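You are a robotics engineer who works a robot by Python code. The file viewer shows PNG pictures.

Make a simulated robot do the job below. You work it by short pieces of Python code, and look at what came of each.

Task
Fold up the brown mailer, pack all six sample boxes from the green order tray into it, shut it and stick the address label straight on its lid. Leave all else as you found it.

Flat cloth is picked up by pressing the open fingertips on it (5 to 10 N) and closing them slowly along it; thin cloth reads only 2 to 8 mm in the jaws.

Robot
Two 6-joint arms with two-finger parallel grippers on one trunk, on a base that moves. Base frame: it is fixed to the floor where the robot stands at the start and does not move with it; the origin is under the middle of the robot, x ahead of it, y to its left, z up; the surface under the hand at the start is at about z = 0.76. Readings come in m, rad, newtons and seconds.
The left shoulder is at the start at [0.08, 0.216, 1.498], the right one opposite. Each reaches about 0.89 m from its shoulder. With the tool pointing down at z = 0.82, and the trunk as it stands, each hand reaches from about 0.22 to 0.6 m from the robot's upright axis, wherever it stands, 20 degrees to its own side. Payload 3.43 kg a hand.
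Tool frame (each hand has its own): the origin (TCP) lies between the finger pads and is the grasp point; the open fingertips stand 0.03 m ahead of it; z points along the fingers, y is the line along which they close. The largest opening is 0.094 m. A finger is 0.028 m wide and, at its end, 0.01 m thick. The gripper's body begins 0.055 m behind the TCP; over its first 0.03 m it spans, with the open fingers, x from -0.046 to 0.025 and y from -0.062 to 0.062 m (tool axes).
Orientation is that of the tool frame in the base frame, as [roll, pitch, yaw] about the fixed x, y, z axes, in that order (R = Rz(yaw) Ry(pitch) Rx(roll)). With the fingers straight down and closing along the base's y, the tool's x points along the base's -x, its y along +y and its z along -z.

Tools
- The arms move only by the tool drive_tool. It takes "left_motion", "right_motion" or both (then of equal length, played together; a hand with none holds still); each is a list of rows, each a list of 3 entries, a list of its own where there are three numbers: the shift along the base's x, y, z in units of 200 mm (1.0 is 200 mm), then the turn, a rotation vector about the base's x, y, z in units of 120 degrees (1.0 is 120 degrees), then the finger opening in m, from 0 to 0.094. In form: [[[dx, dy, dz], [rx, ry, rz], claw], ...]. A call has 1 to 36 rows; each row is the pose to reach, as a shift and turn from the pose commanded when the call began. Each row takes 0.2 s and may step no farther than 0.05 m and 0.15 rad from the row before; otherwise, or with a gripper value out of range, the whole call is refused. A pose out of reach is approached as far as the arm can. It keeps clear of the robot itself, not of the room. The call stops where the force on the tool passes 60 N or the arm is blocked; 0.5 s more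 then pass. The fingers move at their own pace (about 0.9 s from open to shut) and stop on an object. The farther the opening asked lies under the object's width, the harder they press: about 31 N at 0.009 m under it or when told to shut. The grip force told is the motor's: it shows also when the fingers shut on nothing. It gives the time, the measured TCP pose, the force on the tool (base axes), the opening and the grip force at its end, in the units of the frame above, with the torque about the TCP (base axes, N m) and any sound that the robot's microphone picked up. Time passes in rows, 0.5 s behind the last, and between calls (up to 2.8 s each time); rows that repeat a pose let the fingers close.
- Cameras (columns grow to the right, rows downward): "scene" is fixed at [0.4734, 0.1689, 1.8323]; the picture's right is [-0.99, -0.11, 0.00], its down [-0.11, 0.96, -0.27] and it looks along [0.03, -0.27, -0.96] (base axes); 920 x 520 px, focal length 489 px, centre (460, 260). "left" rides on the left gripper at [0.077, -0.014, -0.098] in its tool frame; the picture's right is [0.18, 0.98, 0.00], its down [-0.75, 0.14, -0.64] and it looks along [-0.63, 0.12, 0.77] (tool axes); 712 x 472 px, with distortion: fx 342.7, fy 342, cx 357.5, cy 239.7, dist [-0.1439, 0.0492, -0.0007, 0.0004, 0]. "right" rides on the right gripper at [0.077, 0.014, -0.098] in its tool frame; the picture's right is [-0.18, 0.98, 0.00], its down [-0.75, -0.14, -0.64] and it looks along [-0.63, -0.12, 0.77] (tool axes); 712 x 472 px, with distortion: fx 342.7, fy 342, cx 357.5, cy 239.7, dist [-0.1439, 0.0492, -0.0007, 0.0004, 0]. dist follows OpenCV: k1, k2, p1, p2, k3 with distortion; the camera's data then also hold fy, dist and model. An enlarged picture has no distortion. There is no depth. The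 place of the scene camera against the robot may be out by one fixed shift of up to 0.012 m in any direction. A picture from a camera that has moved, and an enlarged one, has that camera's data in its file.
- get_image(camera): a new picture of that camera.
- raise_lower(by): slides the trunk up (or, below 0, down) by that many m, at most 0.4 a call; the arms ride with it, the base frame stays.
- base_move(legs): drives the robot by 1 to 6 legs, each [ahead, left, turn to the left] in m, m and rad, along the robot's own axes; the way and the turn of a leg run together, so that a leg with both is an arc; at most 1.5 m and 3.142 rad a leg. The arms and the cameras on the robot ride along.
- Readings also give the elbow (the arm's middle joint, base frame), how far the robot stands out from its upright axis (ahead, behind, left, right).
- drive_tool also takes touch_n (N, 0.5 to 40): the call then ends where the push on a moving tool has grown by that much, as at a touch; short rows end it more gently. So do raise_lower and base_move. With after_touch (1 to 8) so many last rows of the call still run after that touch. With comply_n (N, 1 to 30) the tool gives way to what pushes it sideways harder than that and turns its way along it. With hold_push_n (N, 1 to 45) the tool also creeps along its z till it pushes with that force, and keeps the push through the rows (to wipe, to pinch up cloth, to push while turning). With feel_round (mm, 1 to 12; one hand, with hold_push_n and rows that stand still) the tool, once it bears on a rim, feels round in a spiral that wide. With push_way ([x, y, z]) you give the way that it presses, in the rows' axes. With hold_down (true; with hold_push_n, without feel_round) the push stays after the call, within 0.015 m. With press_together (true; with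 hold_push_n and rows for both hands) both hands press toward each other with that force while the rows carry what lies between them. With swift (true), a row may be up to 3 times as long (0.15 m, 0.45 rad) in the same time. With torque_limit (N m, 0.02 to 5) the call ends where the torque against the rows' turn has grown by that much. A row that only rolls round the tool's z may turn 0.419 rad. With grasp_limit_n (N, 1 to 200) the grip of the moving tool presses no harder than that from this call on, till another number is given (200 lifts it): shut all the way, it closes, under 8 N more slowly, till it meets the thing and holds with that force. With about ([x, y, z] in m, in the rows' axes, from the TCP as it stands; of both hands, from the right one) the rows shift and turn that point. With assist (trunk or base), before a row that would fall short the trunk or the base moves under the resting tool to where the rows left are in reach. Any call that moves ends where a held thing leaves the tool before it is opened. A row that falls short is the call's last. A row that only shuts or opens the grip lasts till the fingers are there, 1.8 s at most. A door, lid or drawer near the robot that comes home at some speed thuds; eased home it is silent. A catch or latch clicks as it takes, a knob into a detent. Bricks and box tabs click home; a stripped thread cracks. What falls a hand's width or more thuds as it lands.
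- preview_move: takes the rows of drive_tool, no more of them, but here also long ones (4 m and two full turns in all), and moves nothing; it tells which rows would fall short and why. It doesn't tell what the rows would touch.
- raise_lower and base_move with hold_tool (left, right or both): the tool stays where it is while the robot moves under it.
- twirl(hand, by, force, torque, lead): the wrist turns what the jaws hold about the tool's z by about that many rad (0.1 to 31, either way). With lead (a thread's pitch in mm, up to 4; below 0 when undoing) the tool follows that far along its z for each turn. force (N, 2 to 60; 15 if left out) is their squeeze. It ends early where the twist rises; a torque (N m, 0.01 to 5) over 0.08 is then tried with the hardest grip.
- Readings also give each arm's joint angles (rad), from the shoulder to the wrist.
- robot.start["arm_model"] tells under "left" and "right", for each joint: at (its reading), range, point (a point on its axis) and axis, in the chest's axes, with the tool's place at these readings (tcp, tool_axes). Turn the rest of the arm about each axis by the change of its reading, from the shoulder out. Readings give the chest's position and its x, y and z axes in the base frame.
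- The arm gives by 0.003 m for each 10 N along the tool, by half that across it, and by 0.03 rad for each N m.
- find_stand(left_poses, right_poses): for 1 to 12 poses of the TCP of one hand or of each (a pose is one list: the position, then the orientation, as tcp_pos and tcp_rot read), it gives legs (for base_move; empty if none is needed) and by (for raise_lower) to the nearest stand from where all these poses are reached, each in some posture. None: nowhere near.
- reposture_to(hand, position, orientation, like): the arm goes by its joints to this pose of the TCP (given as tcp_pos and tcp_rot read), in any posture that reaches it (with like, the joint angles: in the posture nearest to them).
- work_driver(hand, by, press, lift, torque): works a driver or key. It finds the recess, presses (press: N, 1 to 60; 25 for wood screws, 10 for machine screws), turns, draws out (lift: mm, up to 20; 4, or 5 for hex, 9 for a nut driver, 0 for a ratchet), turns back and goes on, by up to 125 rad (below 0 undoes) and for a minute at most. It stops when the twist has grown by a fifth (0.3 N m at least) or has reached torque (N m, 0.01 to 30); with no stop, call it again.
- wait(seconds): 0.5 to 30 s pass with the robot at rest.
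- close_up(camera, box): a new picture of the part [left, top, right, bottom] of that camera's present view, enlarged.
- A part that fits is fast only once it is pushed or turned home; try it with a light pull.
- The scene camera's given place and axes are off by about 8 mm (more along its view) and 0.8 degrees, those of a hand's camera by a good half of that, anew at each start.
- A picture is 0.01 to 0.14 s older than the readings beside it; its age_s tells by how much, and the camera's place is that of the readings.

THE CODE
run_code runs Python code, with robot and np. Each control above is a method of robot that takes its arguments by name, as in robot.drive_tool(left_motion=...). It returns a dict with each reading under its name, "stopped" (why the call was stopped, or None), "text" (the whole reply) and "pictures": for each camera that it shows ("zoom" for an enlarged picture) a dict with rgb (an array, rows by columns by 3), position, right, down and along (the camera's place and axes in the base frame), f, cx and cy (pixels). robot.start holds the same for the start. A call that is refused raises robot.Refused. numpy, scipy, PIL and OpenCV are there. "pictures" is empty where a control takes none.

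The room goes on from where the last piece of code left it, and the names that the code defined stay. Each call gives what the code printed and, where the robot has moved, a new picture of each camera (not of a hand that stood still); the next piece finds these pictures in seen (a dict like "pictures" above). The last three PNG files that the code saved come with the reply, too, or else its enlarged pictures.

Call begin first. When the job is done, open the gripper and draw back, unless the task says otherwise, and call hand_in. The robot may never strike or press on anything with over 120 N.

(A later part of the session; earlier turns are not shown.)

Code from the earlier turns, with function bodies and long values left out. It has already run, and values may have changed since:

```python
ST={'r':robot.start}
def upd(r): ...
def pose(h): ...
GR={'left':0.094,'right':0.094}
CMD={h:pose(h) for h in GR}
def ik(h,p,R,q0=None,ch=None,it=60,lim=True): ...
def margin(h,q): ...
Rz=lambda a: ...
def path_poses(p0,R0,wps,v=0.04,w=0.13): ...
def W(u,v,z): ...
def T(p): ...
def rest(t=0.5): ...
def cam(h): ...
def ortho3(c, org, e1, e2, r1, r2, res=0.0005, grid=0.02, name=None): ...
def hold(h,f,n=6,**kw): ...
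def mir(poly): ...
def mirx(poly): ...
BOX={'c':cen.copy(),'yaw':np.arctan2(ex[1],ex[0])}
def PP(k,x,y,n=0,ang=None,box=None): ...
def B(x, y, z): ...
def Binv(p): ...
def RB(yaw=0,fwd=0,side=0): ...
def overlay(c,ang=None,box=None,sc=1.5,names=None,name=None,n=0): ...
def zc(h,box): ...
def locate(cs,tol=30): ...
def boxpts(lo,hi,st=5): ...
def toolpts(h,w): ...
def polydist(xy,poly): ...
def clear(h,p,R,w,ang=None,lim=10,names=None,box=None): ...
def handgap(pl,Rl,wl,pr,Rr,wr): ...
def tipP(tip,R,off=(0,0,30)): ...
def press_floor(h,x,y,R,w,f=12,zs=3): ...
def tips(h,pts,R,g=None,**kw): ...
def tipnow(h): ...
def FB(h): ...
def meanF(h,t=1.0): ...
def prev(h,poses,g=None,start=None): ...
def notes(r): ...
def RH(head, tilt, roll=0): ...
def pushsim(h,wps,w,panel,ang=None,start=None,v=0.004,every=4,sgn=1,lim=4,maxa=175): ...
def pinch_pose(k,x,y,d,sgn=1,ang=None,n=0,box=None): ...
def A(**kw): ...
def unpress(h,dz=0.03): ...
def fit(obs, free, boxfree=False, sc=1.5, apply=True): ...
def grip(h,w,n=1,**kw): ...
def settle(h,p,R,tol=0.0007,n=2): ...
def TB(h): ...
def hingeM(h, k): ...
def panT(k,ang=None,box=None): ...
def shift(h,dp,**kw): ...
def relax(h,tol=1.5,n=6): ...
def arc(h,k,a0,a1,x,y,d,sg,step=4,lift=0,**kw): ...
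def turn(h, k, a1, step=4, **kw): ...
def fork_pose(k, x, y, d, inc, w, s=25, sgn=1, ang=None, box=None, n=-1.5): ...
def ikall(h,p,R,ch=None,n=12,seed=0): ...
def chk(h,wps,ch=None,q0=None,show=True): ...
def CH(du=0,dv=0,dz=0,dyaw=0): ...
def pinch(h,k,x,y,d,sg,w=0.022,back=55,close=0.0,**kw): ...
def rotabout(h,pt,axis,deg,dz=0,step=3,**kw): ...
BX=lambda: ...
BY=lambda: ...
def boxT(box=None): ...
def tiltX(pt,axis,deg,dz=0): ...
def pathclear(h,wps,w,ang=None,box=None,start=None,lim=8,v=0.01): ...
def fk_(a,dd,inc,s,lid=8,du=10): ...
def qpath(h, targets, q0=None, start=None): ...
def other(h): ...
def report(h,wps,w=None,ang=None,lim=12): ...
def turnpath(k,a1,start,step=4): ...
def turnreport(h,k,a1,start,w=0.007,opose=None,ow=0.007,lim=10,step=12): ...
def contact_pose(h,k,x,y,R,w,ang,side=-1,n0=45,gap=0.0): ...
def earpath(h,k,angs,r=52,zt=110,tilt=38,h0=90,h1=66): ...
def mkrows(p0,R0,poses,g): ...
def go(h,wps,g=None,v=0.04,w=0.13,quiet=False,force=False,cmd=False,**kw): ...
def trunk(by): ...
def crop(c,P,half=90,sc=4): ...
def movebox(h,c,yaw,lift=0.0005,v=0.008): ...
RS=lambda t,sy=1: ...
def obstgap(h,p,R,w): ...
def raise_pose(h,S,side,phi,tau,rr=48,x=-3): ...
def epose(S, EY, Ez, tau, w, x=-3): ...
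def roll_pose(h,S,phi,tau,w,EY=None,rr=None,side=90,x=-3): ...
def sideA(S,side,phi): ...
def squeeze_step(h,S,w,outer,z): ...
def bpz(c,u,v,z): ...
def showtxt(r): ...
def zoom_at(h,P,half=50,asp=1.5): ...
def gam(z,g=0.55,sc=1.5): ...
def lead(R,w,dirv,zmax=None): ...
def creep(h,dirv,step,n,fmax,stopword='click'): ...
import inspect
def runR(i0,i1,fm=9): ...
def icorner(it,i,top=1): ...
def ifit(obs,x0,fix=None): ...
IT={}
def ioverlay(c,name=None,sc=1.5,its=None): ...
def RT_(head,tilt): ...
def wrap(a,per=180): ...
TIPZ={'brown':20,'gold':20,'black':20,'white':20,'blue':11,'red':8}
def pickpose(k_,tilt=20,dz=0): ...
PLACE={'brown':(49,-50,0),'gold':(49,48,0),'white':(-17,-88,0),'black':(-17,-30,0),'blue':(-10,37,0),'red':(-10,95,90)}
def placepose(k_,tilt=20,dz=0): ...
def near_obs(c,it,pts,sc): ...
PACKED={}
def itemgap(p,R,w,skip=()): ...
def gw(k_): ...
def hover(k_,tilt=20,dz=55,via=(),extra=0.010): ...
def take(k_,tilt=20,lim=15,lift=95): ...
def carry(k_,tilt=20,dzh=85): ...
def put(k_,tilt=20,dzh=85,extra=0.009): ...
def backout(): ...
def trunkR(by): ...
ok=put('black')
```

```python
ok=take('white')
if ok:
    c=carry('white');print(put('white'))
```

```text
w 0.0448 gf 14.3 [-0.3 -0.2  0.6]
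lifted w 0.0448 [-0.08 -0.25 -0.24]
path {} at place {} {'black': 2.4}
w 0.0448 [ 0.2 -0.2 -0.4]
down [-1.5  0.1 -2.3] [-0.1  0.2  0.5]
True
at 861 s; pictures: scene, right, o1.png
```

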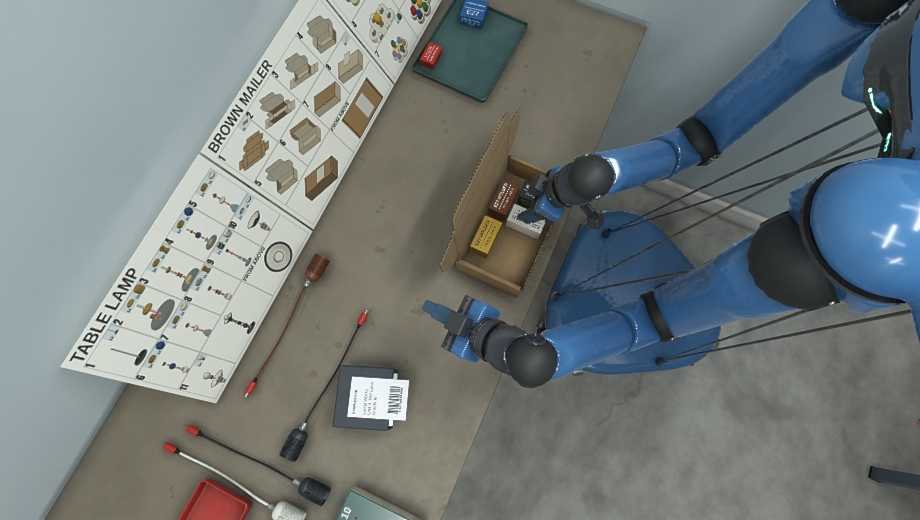

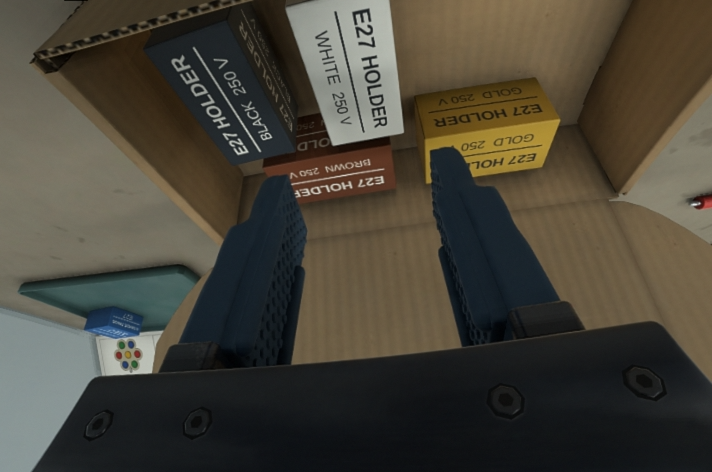

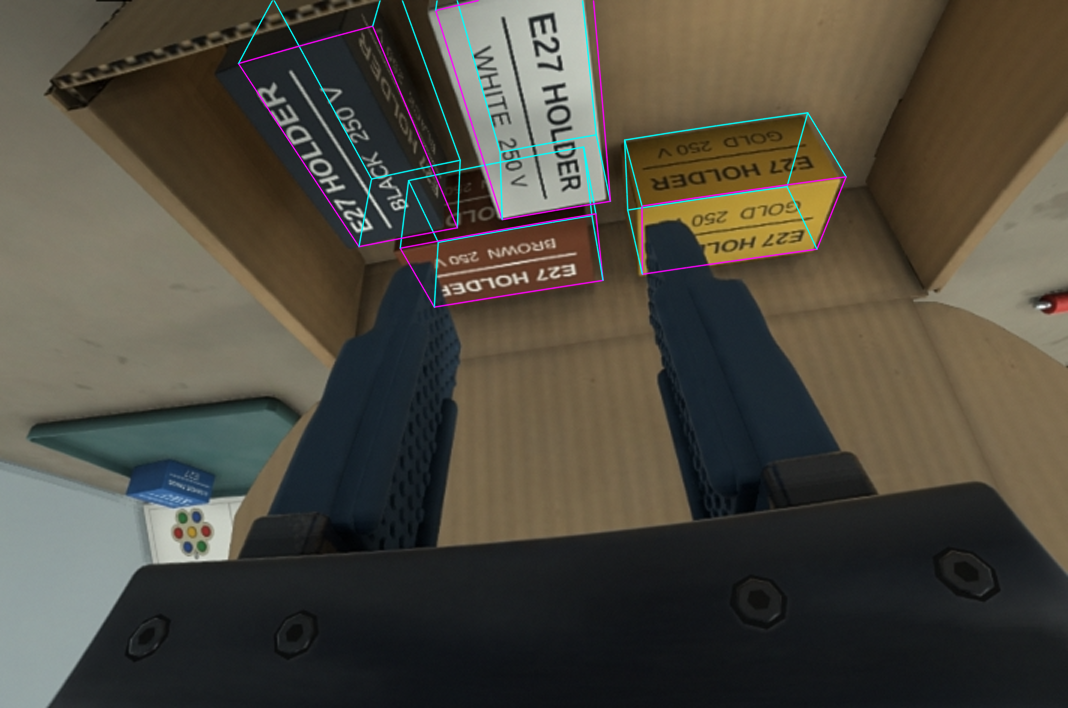

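```python
IT['black'][1]-=0.003
TIPZ['blue']=20
backout();trunkR(-0.045);c=hover('blue',extra=0.014)
z=zc('right',[150,0,500,230]);ioverlay(z,'o2.png',its={'blue':IT['blue']});
```

```text
{}
  >> ['right hand out of reach, approached as far as the arm can: row 1']
chest [ 0.028  -0.2068  1.266 ] left [0.4862 0.2009 0.9421] elbows [0.1223 0.0224 0.9038] [ 0.1026 -0.4243  0.904 ]
path {} {} at grasp {'blue': 7.0}
at 871 s; pictures: scene, right, left, o1.png, o2.png
```

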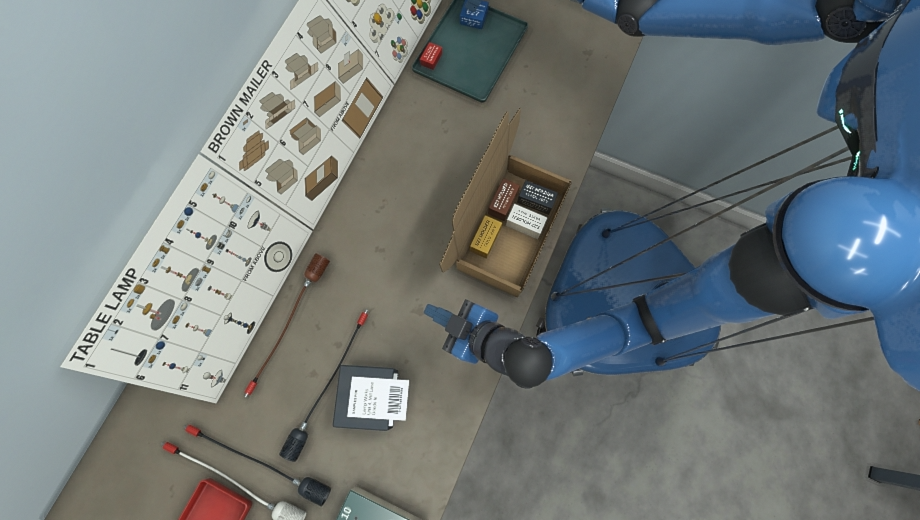

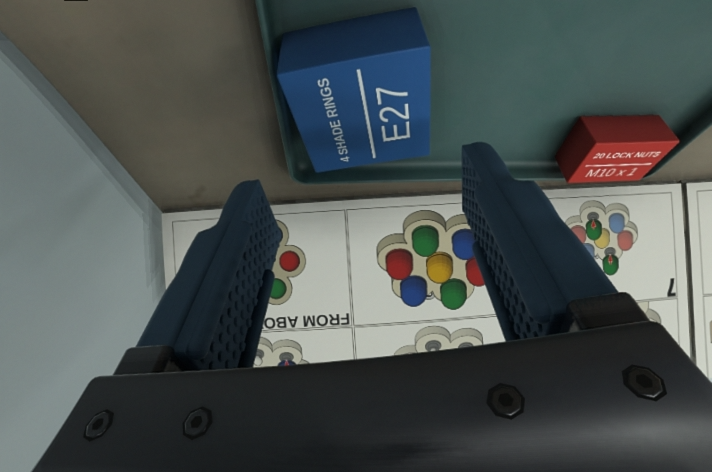

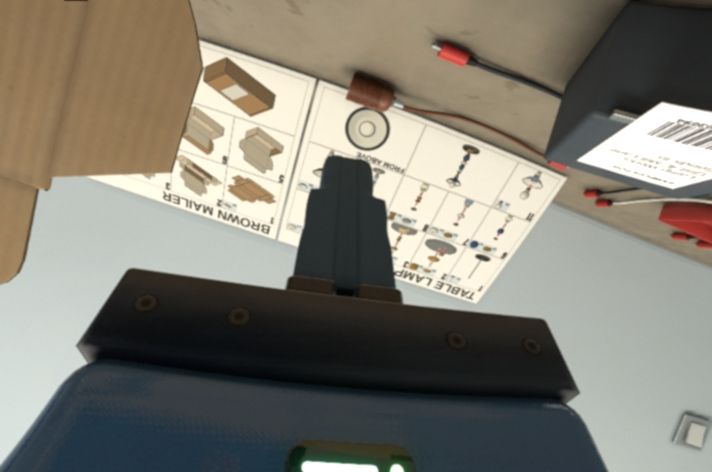

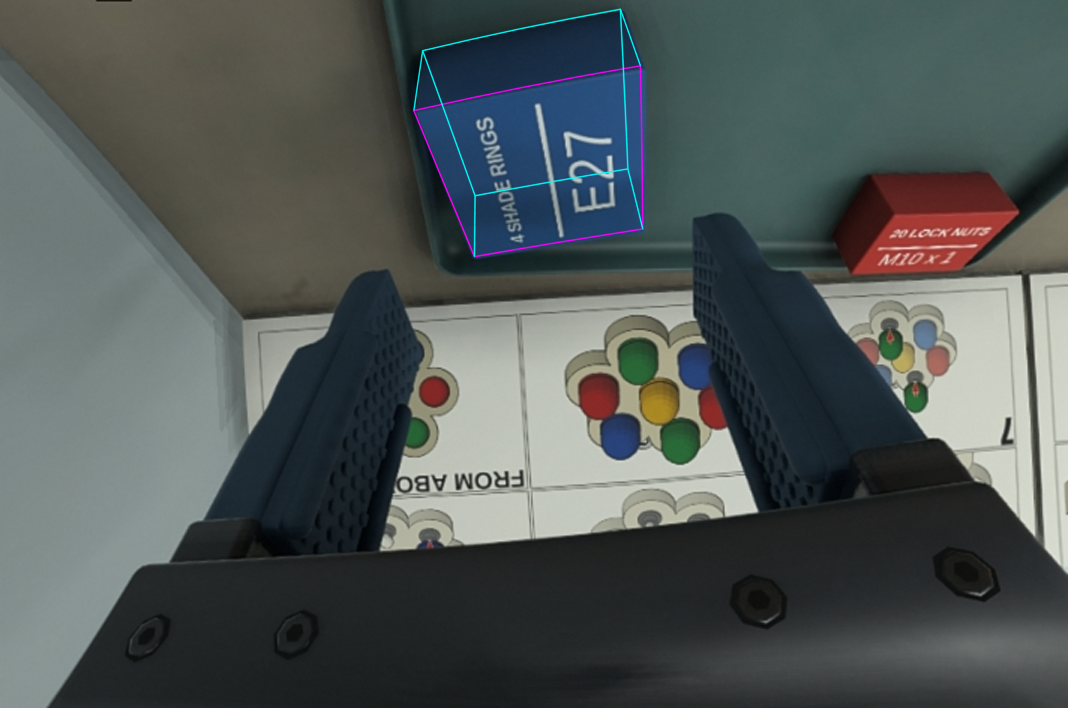

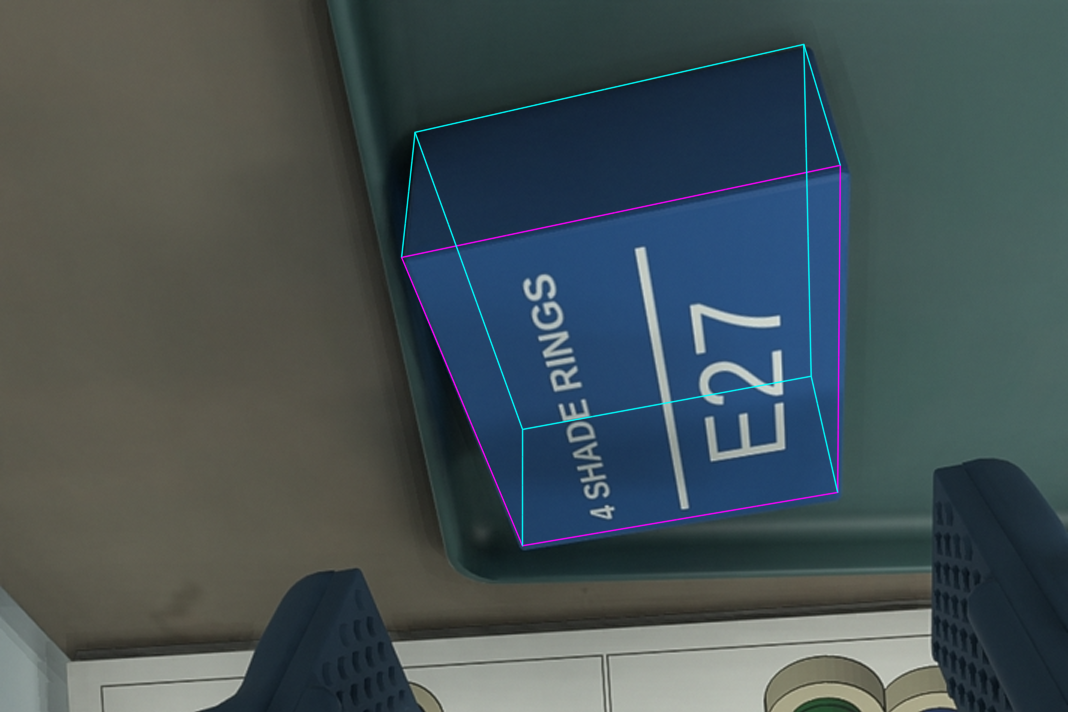

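```python
TIPZ['blue']=21
ok=take('blue')
if ok:
    p,R=CMD['right']
    go('right',[(W(0.58,-0.43,p[2]),RT_(0,20))],v=0.03,quiet=True)
    trunkR(0.09)
    PLACE['blue']=(-10,44,0)
    c=carry('blue')
```

```text
w 0.0583 gf 14.4 [0.3 0.2 0.5]
lifted w 0.0583 [-0.07 -0.21 -0.14]
chest [ 0.0281 -0.2077  1.3542] left [0.4865 0.2006 1.0336] elbows [0.1212 0.025  0.9915] [ 0.2054 -0.4253  1.0043]
path {} at place {} {'white': 2.3}
Traceback (most recent call last):
  File "code136", line 8, in <module>
    c=carry('blue')
  File "code127", line 10, in carry
    go('right',wps,v=0.03,w=0.1,quiet=True);settle('right',*Pp);r=rest(0.5);print('w',r['right_gripper_width'],FB('right').round(1))
    ~~^^^^^^^^^^^^^^^^^^^^^^^^^^^^^^^^^^^^^
  File "code56", line 17, in go
    if 'fall short' in t and not force: raise RuntimeError(t)
                                        ^^^^^^^^^^^^^^^^^^^^^
RuntimeError: right hand would fall short: row 18, 19 (row 18: the arm would meet the robot's body; short by 0.026 m and 0.0 rad; no clear posture reaches the last pose from here; it does with the base 0.0 m ahead and 0.1 to the left; it does with the tool turned by [-0.105, 0.227, -0.07] rad about the base axes; with assist the robot looks for a place from which the rows are in reach)
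at 884 s; pictures: scene, right, left
```

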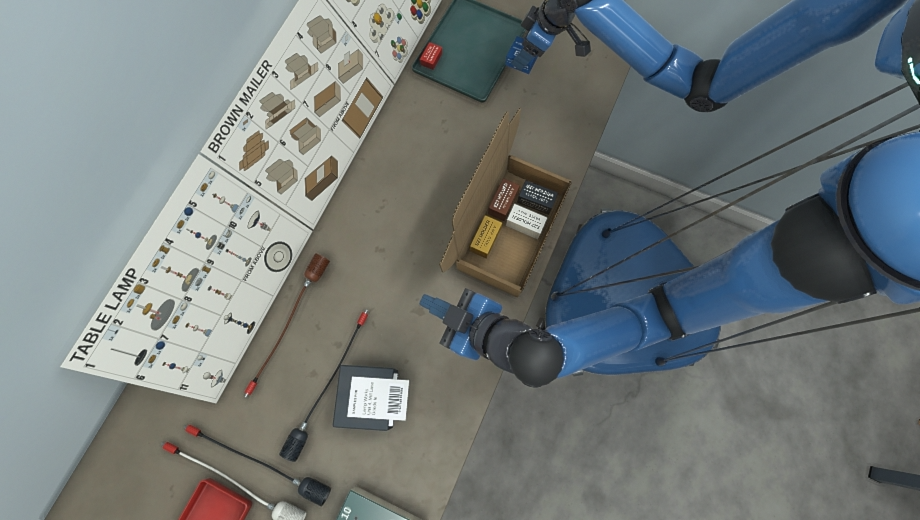

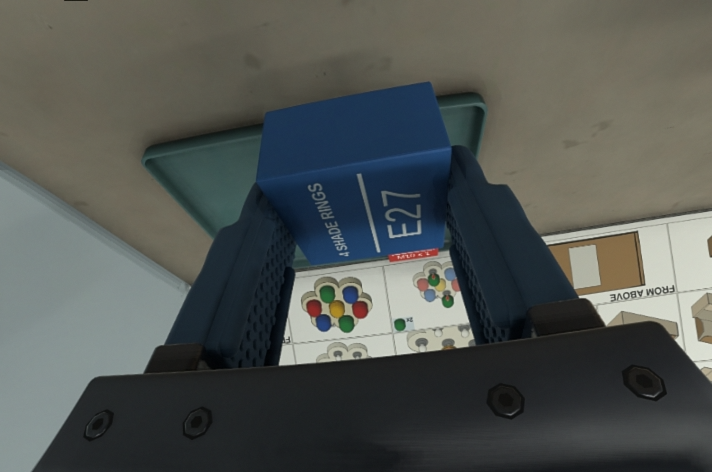

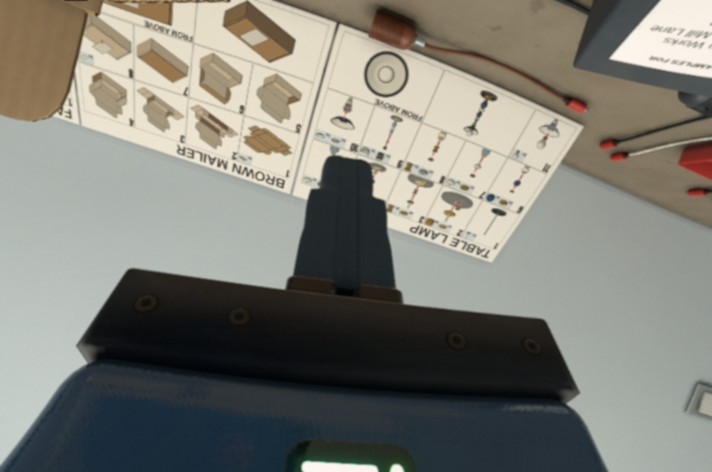

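```python
def tryplace(k_,pl,tilt=20):
    old=PLACE[k_];PLACE[k_]=pl;X,Y,hd=pl;Pp=placepose(k_,tilt,85);P0=placepose(k_,tilt,0)
    wps=[(Pp[0]+BY()*(-270-Y)/1000,Pp[1]),Pp,P0]
    p0,R0=pose('right')
    print(k_,pl,prev('right',path_poses(p0,R0,wps,0.04,0.13))[:230],clear('right',*P0,gw(k_)+0.009,lim=10),itemgap(*P0,gw(k_)+0.009,skip=(k_,)));PLACE[k_]=old
tryplace('blue',(-20,36,90))
tryplace('red',(-15,95,90))
tryplace('red',(-15,95,90),30)
```

```text
blue (-20, 36, 90) every row is in reach {'f+/front': 5.2} {'gold': 2.4}
red (-15, 95, 90) every row is in reach {'f+/table': 6.2, 'f+/floor': 3.2, 'f-/table': 6.2, 'f-/floor': 3.2} {'gold': 0.0}
red (-15, 95, 90) every row is in reach {'f+/table': 4.0, 'f+/floor': 1.0, 'f-/table': 4.0, 'f-/floor': 1.0} {'gold': 0.0}
at 884 s; pictures: scene
```

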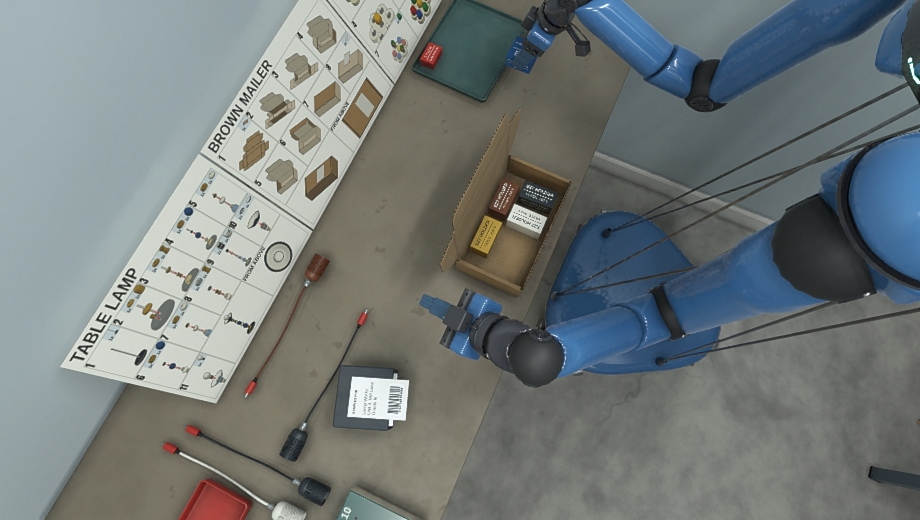

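```python
PLACE['blue']=(-21.5,34,90);PLACE['red']=(-23,92,90)
c=carry('blue');print(put('blue',extra=0.007))
```

```text
path {} at place {'f+/front': 4.2} {'gold': 2.5}
w 0.0583 [ 0.1  0.1 -0.4]
  >> ["stopped in row 12 (right hand): the force on the tool changed by as much as was asked; the commanded pose now lies on the row's line, as far along as the tool got"]
down [-0.3 -1.9 -1.7] [-0.5  0.1  0.8]
True
at 902 s; pictures: scene, right, o1.png
```

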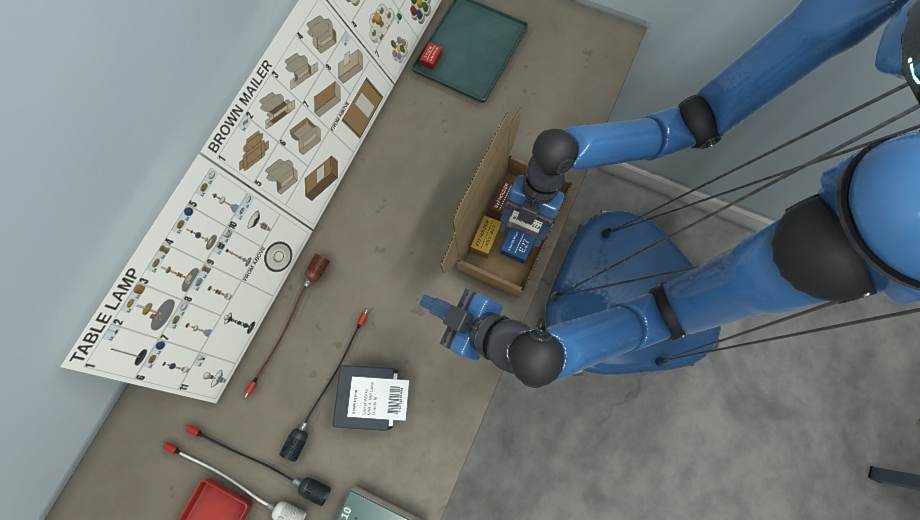

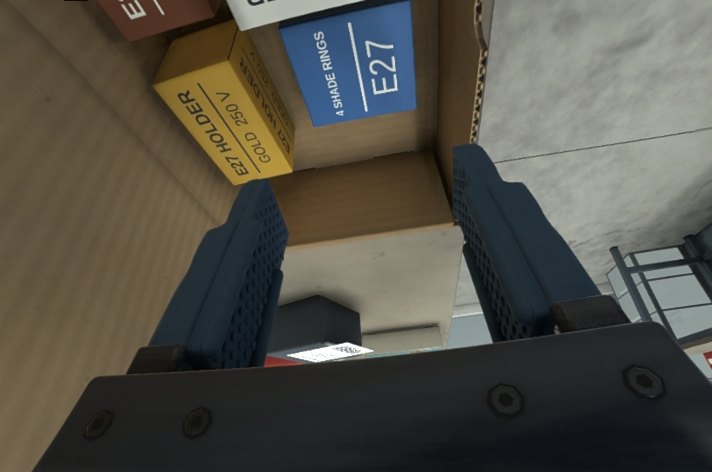

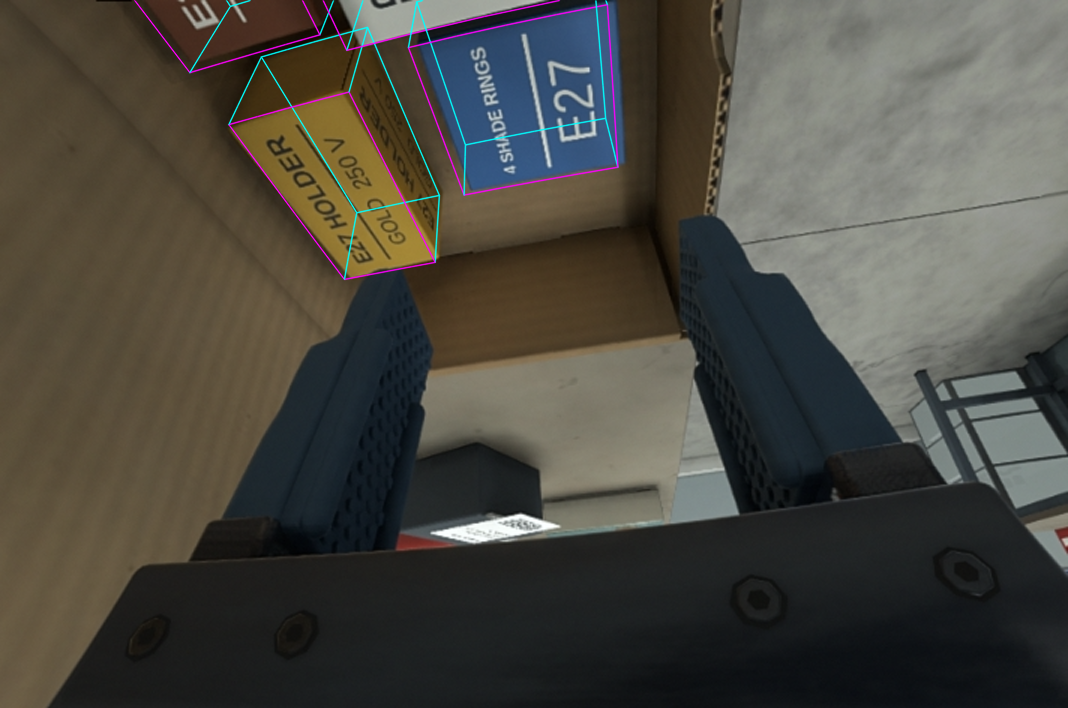

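```python
backout()
go('right',qpath('right',[(W(0.60,-0.42,0.90),RT_(0,22))]),quiet=True)
trunkR(-0.13)
TIPZ['red']=10
print(chk('right',[pickpose('red',22,55),pickpose('red',22,0)]) and '')
c=hover('red',tilt=22,extra=0.012)
z=zc('right',[230,0,560,220]);ioverlay(z,'o2.png',its={'red':IT['red']});
```

```text
{}
chest [ 0.0288 -0.207   1.2266] left [0.4843 0.2008 0.9035] elbows [0.1206 0.0218 0.8623] [ 0.2673 -0.4207  0.8963]
    0.0 0.14 [-0.01  0.89  0.    0.85  0.   -1.36 -0.  ]
    0.0 0.62 [-0.01  0.9   0.    0.66  0.   -1.18 -0.  ]

path {} {} at grasp {'red': 6.0}
at 916 s; pictures: scene, right, left, o1.png, o2.png
```

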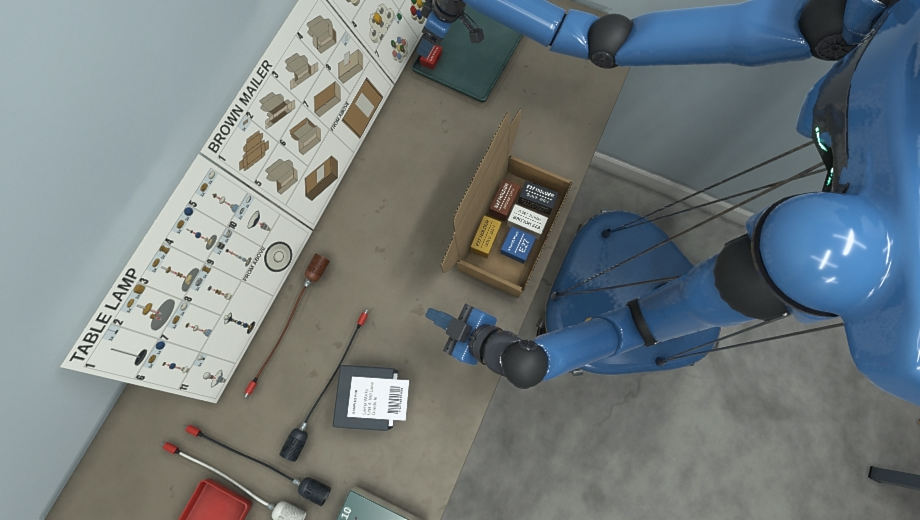

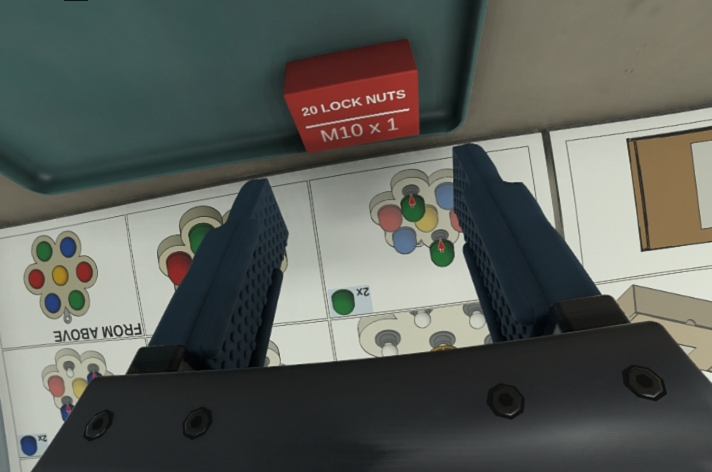

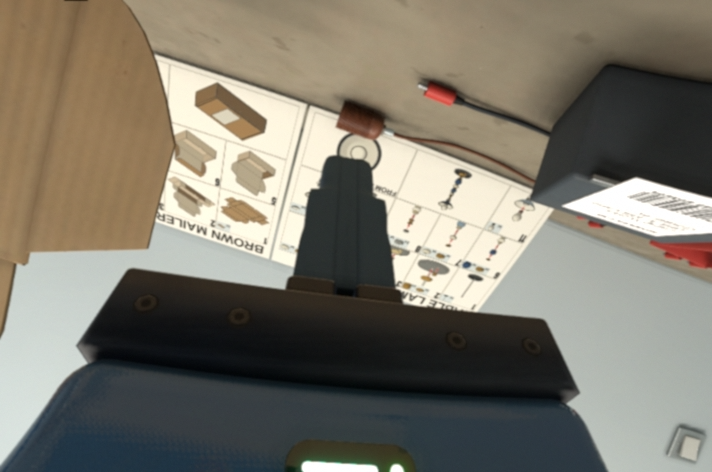

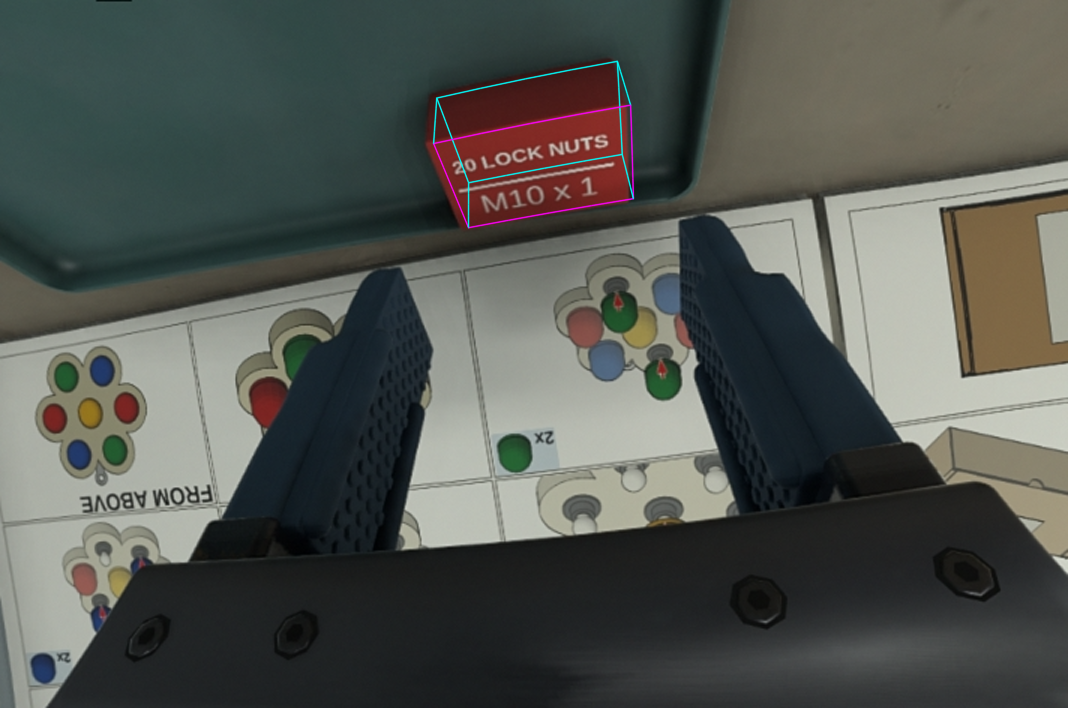

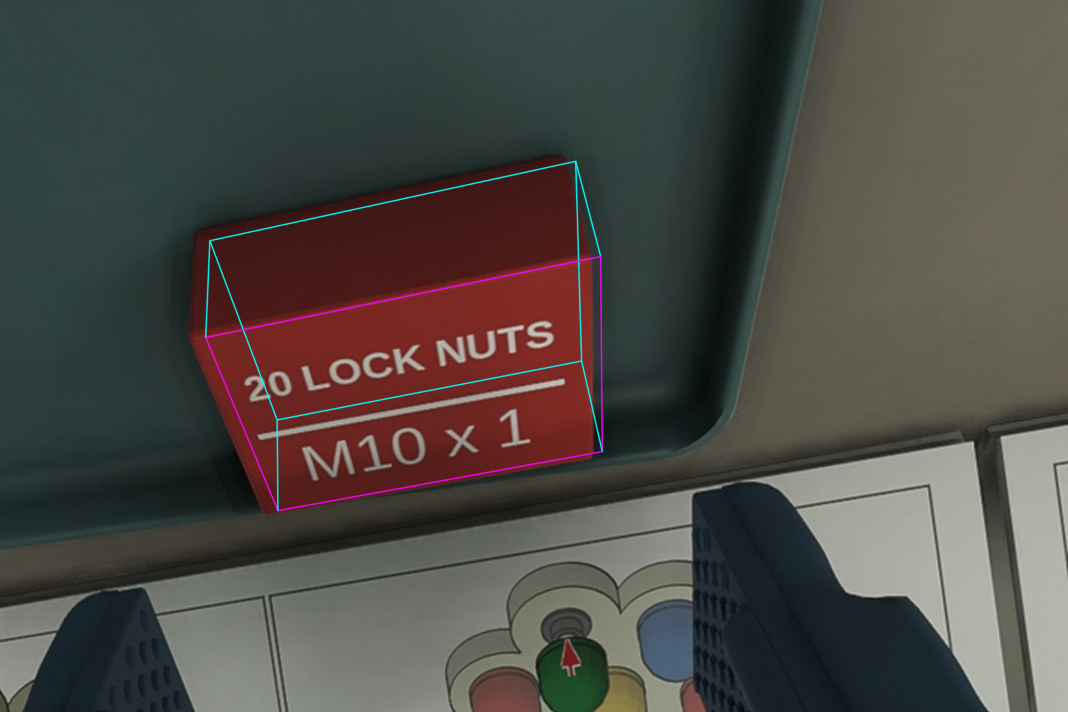

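```python
IT['red'][1]-=0.0017
ok=take('red',tilt=22,lift=100)
if ok:
    p,R=CMD['right']
    go('right',[(W(0.60,-0.42,p[2]),RT_(0,22))],v=0.03,quiet=True)
    trunkR(0.16)
    c=carry('red',tilt=22)
```

```text
w 0.0543 gf 12.8 [-0.3 -0.5  0.6]
lifted w 0.0543 [ 0.19 -0.36 -0.41]
chest [ 0.0273 -0.2074  1.383 ] left [0.4853 0.2014 1.0634] elbows [0.1213 0.0279 1.0204] [ 0.2091 -0.4203  1.0322]
path {} at place {'f+/table': 7.8, 'f+/floor': 4.8, 'f+/front': 4.9, 'f-/table': 7.8, 'f-/floor': 4.8} {'gold': 4.6, 'blue': 5.8}
w 0.0543 [ 0.1 -0.3 -0.7]
at 938 s; pictures: scene, right, left, o1.png
```

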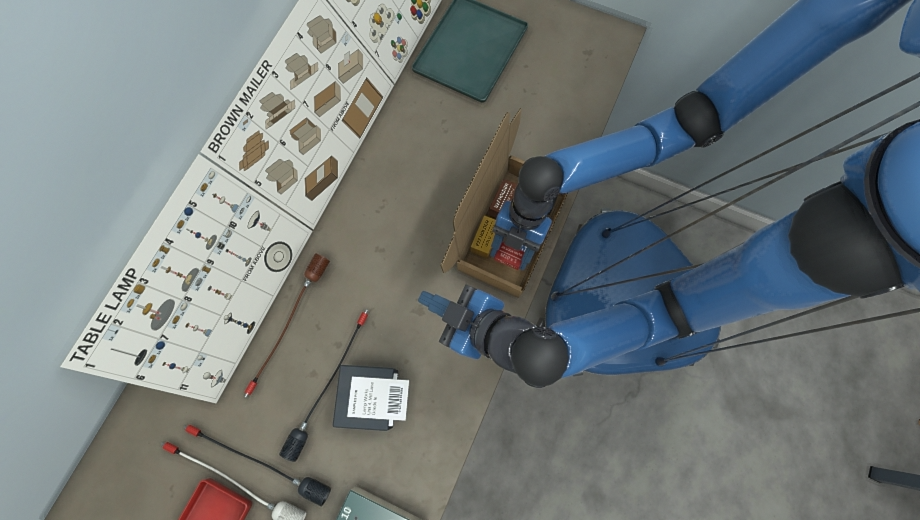

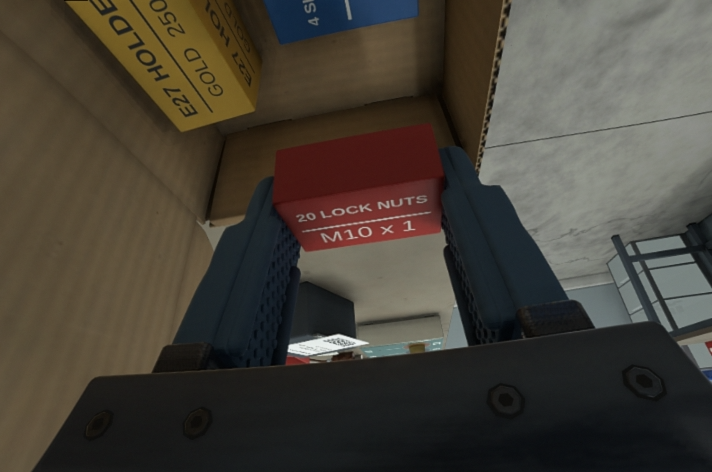

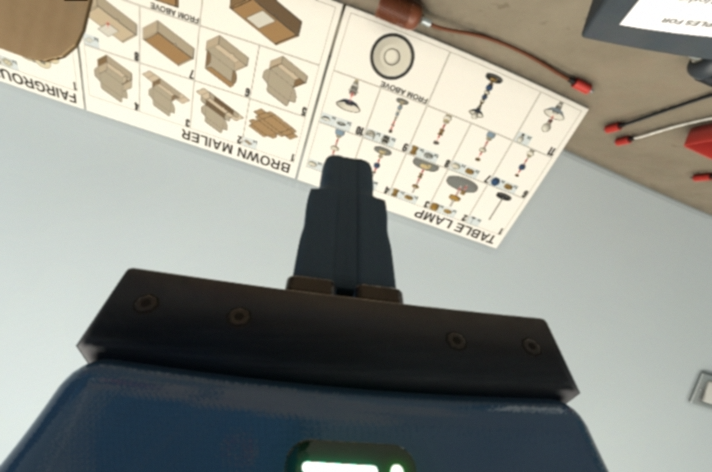

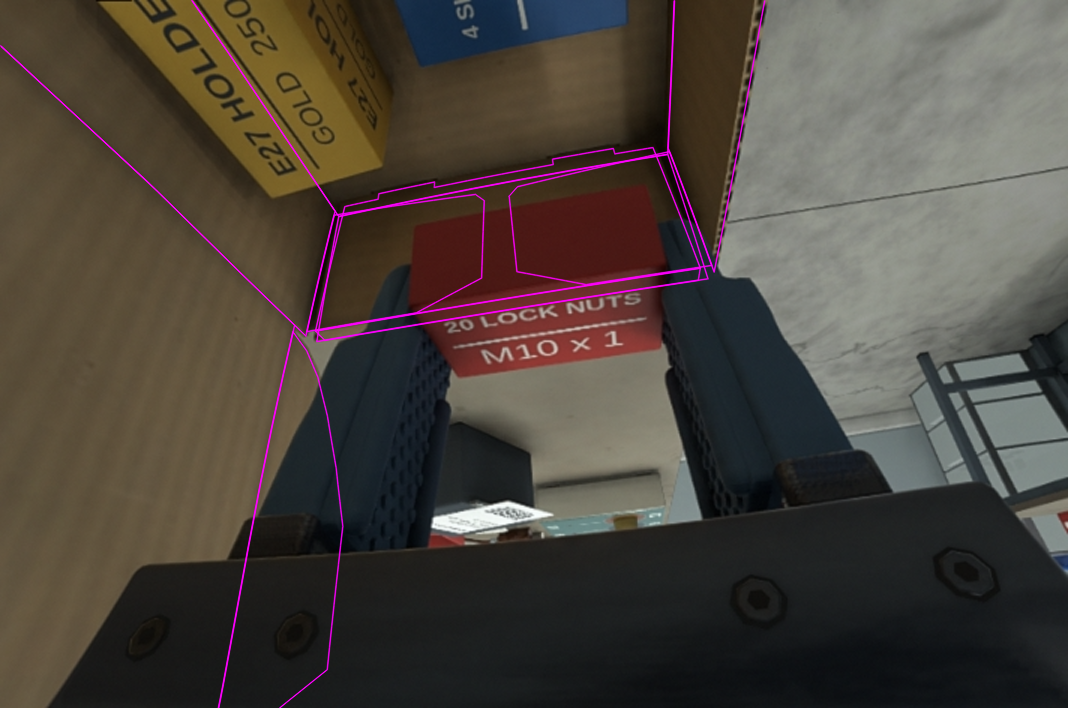

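```python
print(put('red',tilt=22,extra=0.007))
p,R=pose('right');b=Binv(p)
go('right',[(B(b[0]-5,b[1],b[2]+15),R),(B(-30,-230,b[2]+20),R)],quiet=True)
grip('right',0.03,grasp_limit_n=200)
z=zc('scene',[430,130,610,310]);ioverlay(z,'o2.png',its=PACKED);overlay(z,name='o3.png');
```

```text
>> ["stopped in row 12 (right hand): the force on the tool changed by as much as was asked; the commanded pose now lies on the row's line, as far along as the tool got"]
down [ 2.7 -0.3 -1.6] [-0.   0.2  0.3]
True
at 952 s; pictures: scene, right, o1.png, o2.png, o3.png
```

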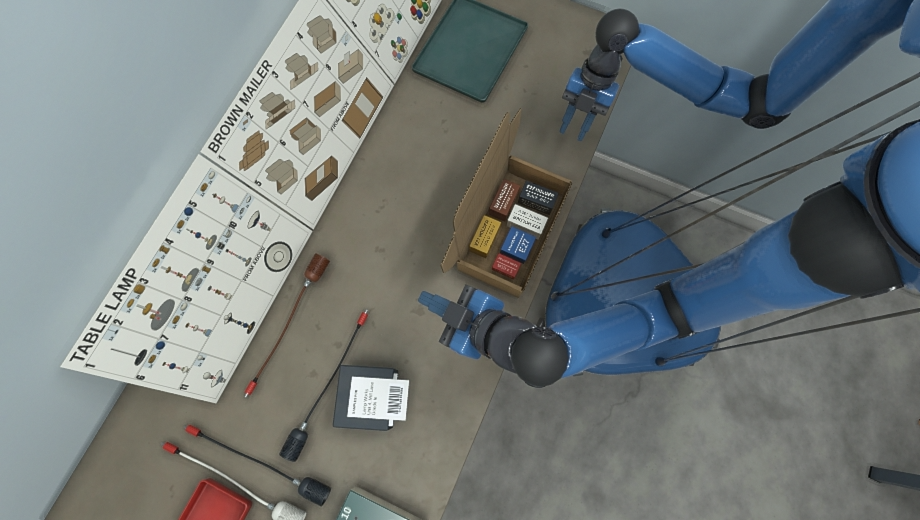

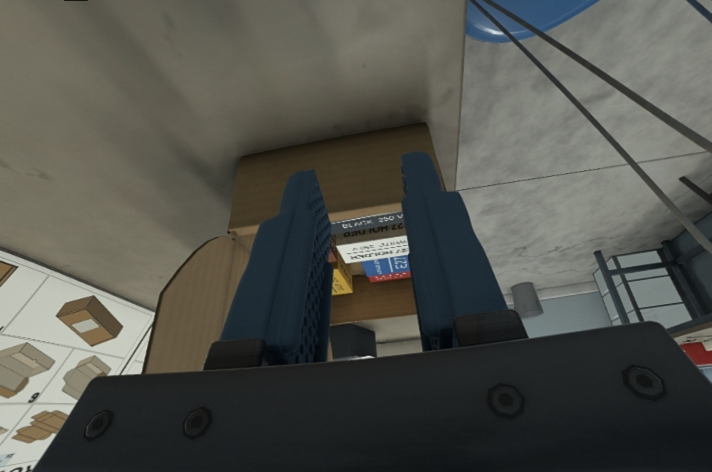

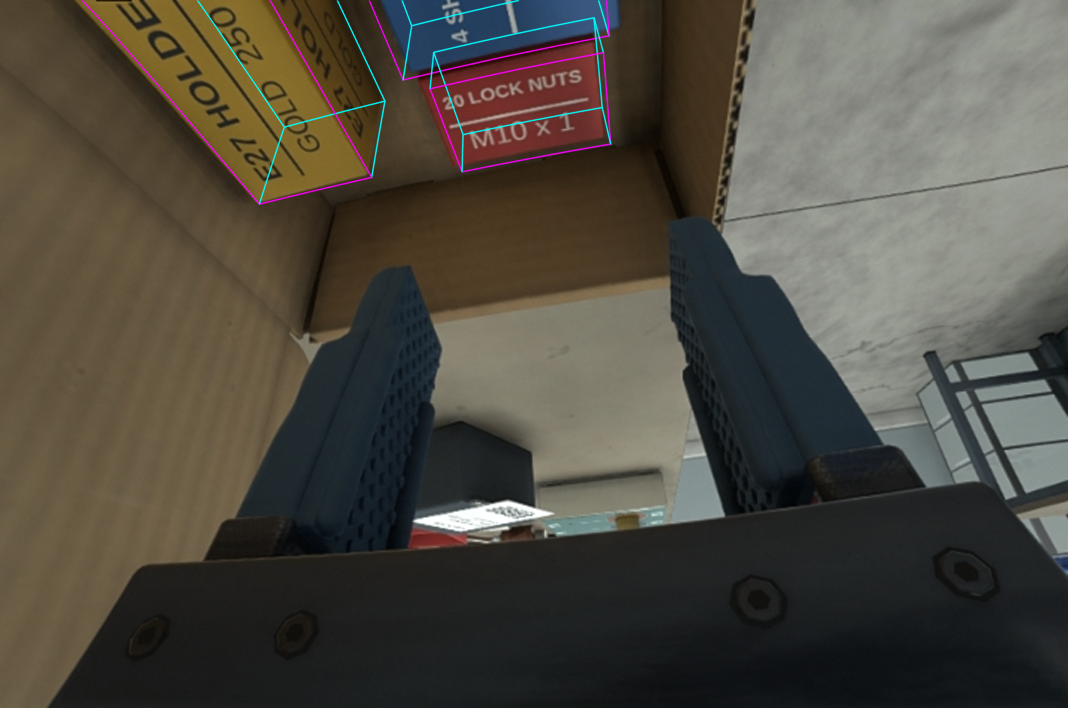

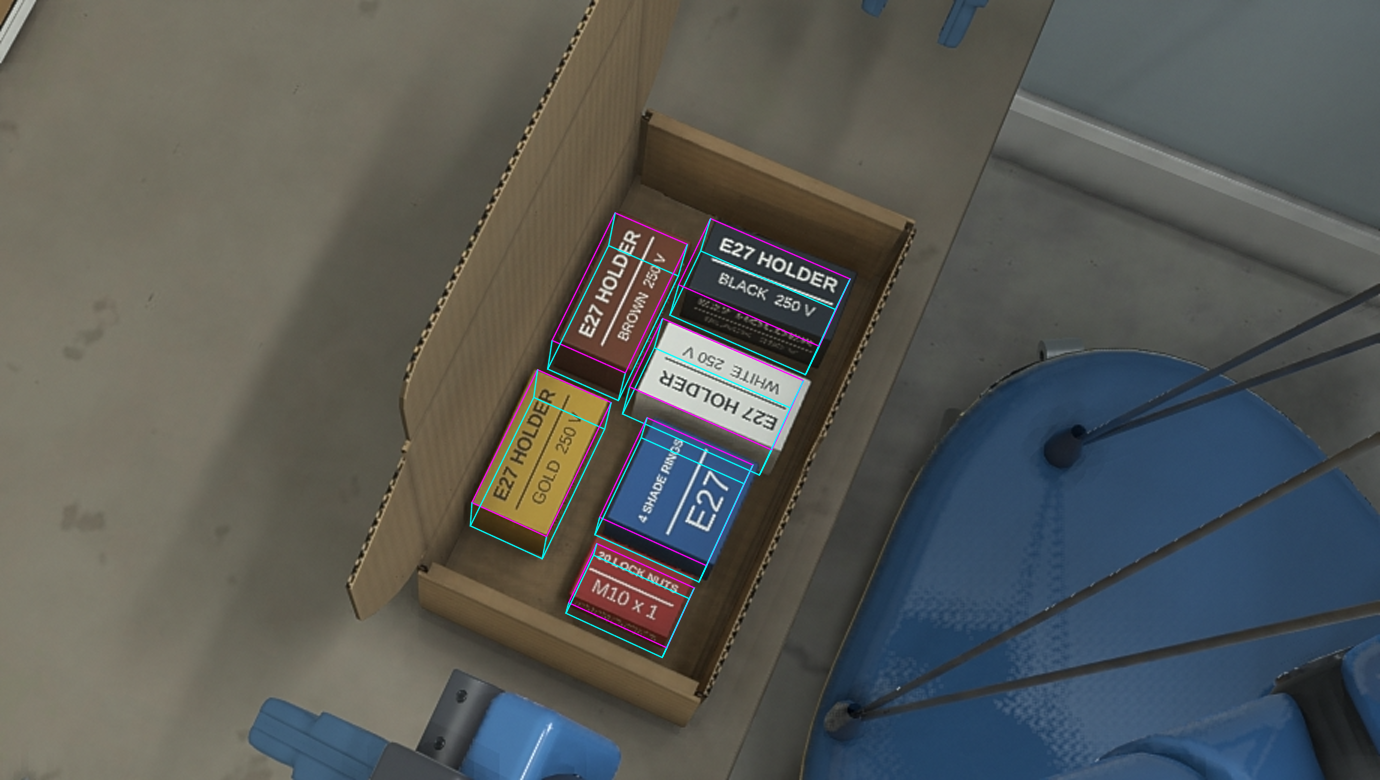

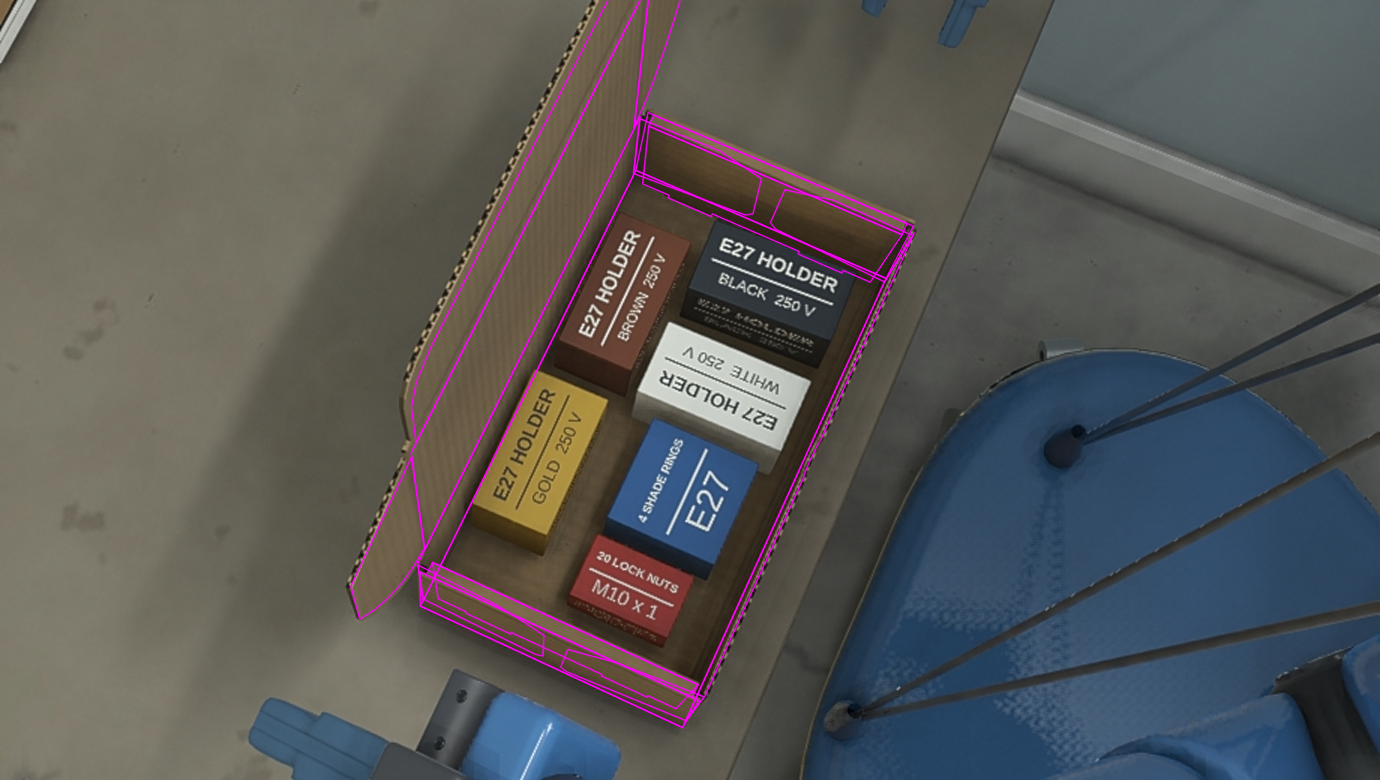

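```python
print(tipnow('right').round(1))
r=upd(robot.base_move(legs=[[-0.065,0.135,0]]));notes(r)
r=upd(robot.raise_lower(by=0.07));notes(r);rest(0.6)
for h_ in GR: CMD[h_]=pose(h_)
print(T(ST['r']['chest position']),ST['r']['robot x, y, heading'],ST['r']['trunk travel left (down, up)'],T(BOX['c']))
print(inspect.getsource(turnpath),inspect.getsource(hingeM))
for d in (-120,-135):
  for sg in (1,-1):
    P=pinch_pose('dustL',237,155,d,sg);print(d,sg,Binv(P[0]).round(0),'cam dir',(P[1][:,0]@Rz(BOX['yaw'])).round(2))
    for q in ikall('left',*P):
        res=chk('left',[x[1] for x in turnpath('dustL',118,P,30)],q0=q,show=False) if False else None
        qq=q;mm=[]
        for a,(p,R) in turnpath('dustL',118,P,10):
            qq,e=ik('left',p,R,qq);mm.append(margin('left',qq) if e<5e-4 else -1)
        print('   ',q.round(2),qq.round(2),round(min(mm),2))
```

```text
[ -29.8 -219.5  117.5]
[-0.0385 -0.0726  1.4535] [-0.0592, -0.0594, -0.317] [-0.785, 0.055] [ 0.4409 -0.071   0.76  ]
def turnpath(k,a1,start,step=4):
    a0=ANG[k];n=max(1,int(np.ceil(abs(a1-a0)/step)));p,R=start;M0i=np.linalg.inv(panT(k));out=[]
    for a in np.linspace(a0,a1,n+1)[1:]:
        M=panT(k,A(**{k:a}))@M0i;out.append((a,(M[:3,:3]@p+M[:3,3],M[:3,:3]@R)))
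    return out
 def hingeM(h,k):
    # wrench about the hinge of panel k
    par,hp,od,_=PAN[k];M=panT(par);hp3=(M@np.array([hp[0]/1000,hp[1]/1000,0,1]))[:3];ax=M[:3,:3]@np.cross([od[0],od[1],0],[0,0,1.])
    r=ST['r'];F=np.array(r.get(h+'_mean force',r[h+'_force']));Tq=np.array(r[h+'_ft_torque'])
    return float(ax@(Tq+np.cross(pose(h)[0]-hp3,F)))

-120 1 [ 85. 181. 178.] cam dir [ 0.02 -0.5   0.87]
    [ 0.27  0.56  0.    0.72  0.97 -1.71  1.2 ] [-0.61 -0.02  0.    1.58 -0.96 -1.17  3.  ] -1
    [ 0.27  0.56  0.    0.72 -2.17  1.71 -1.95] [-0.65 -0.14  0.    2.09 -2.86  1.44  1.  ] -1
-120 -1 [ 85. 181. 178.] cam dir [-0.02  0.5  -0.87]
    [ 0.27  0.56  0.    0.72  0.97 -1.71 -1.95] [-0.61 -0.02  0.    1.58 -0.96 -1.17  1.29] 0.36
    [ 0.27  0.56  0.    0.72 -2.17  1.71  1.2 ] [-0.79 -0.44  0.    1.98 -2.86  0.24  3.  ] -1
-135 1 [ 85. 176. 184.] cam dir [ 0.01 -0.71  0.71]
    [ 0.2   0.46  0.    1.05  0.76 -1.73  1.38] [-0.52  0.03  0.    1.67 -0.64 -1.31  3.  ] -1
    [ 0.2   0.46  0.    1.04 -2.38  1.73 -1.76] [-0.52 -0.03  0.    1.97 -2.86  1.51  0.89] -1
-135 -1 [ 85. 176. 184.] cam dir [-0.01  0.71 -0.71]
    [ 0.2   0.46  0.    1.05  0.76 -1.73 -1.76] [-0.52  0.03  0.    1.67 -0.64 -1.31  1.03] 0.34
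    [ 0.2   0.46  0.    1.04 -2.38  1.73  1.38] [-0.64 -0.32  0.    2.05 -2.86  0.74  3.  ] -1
at 956 s; pictures: scene, right, left
```

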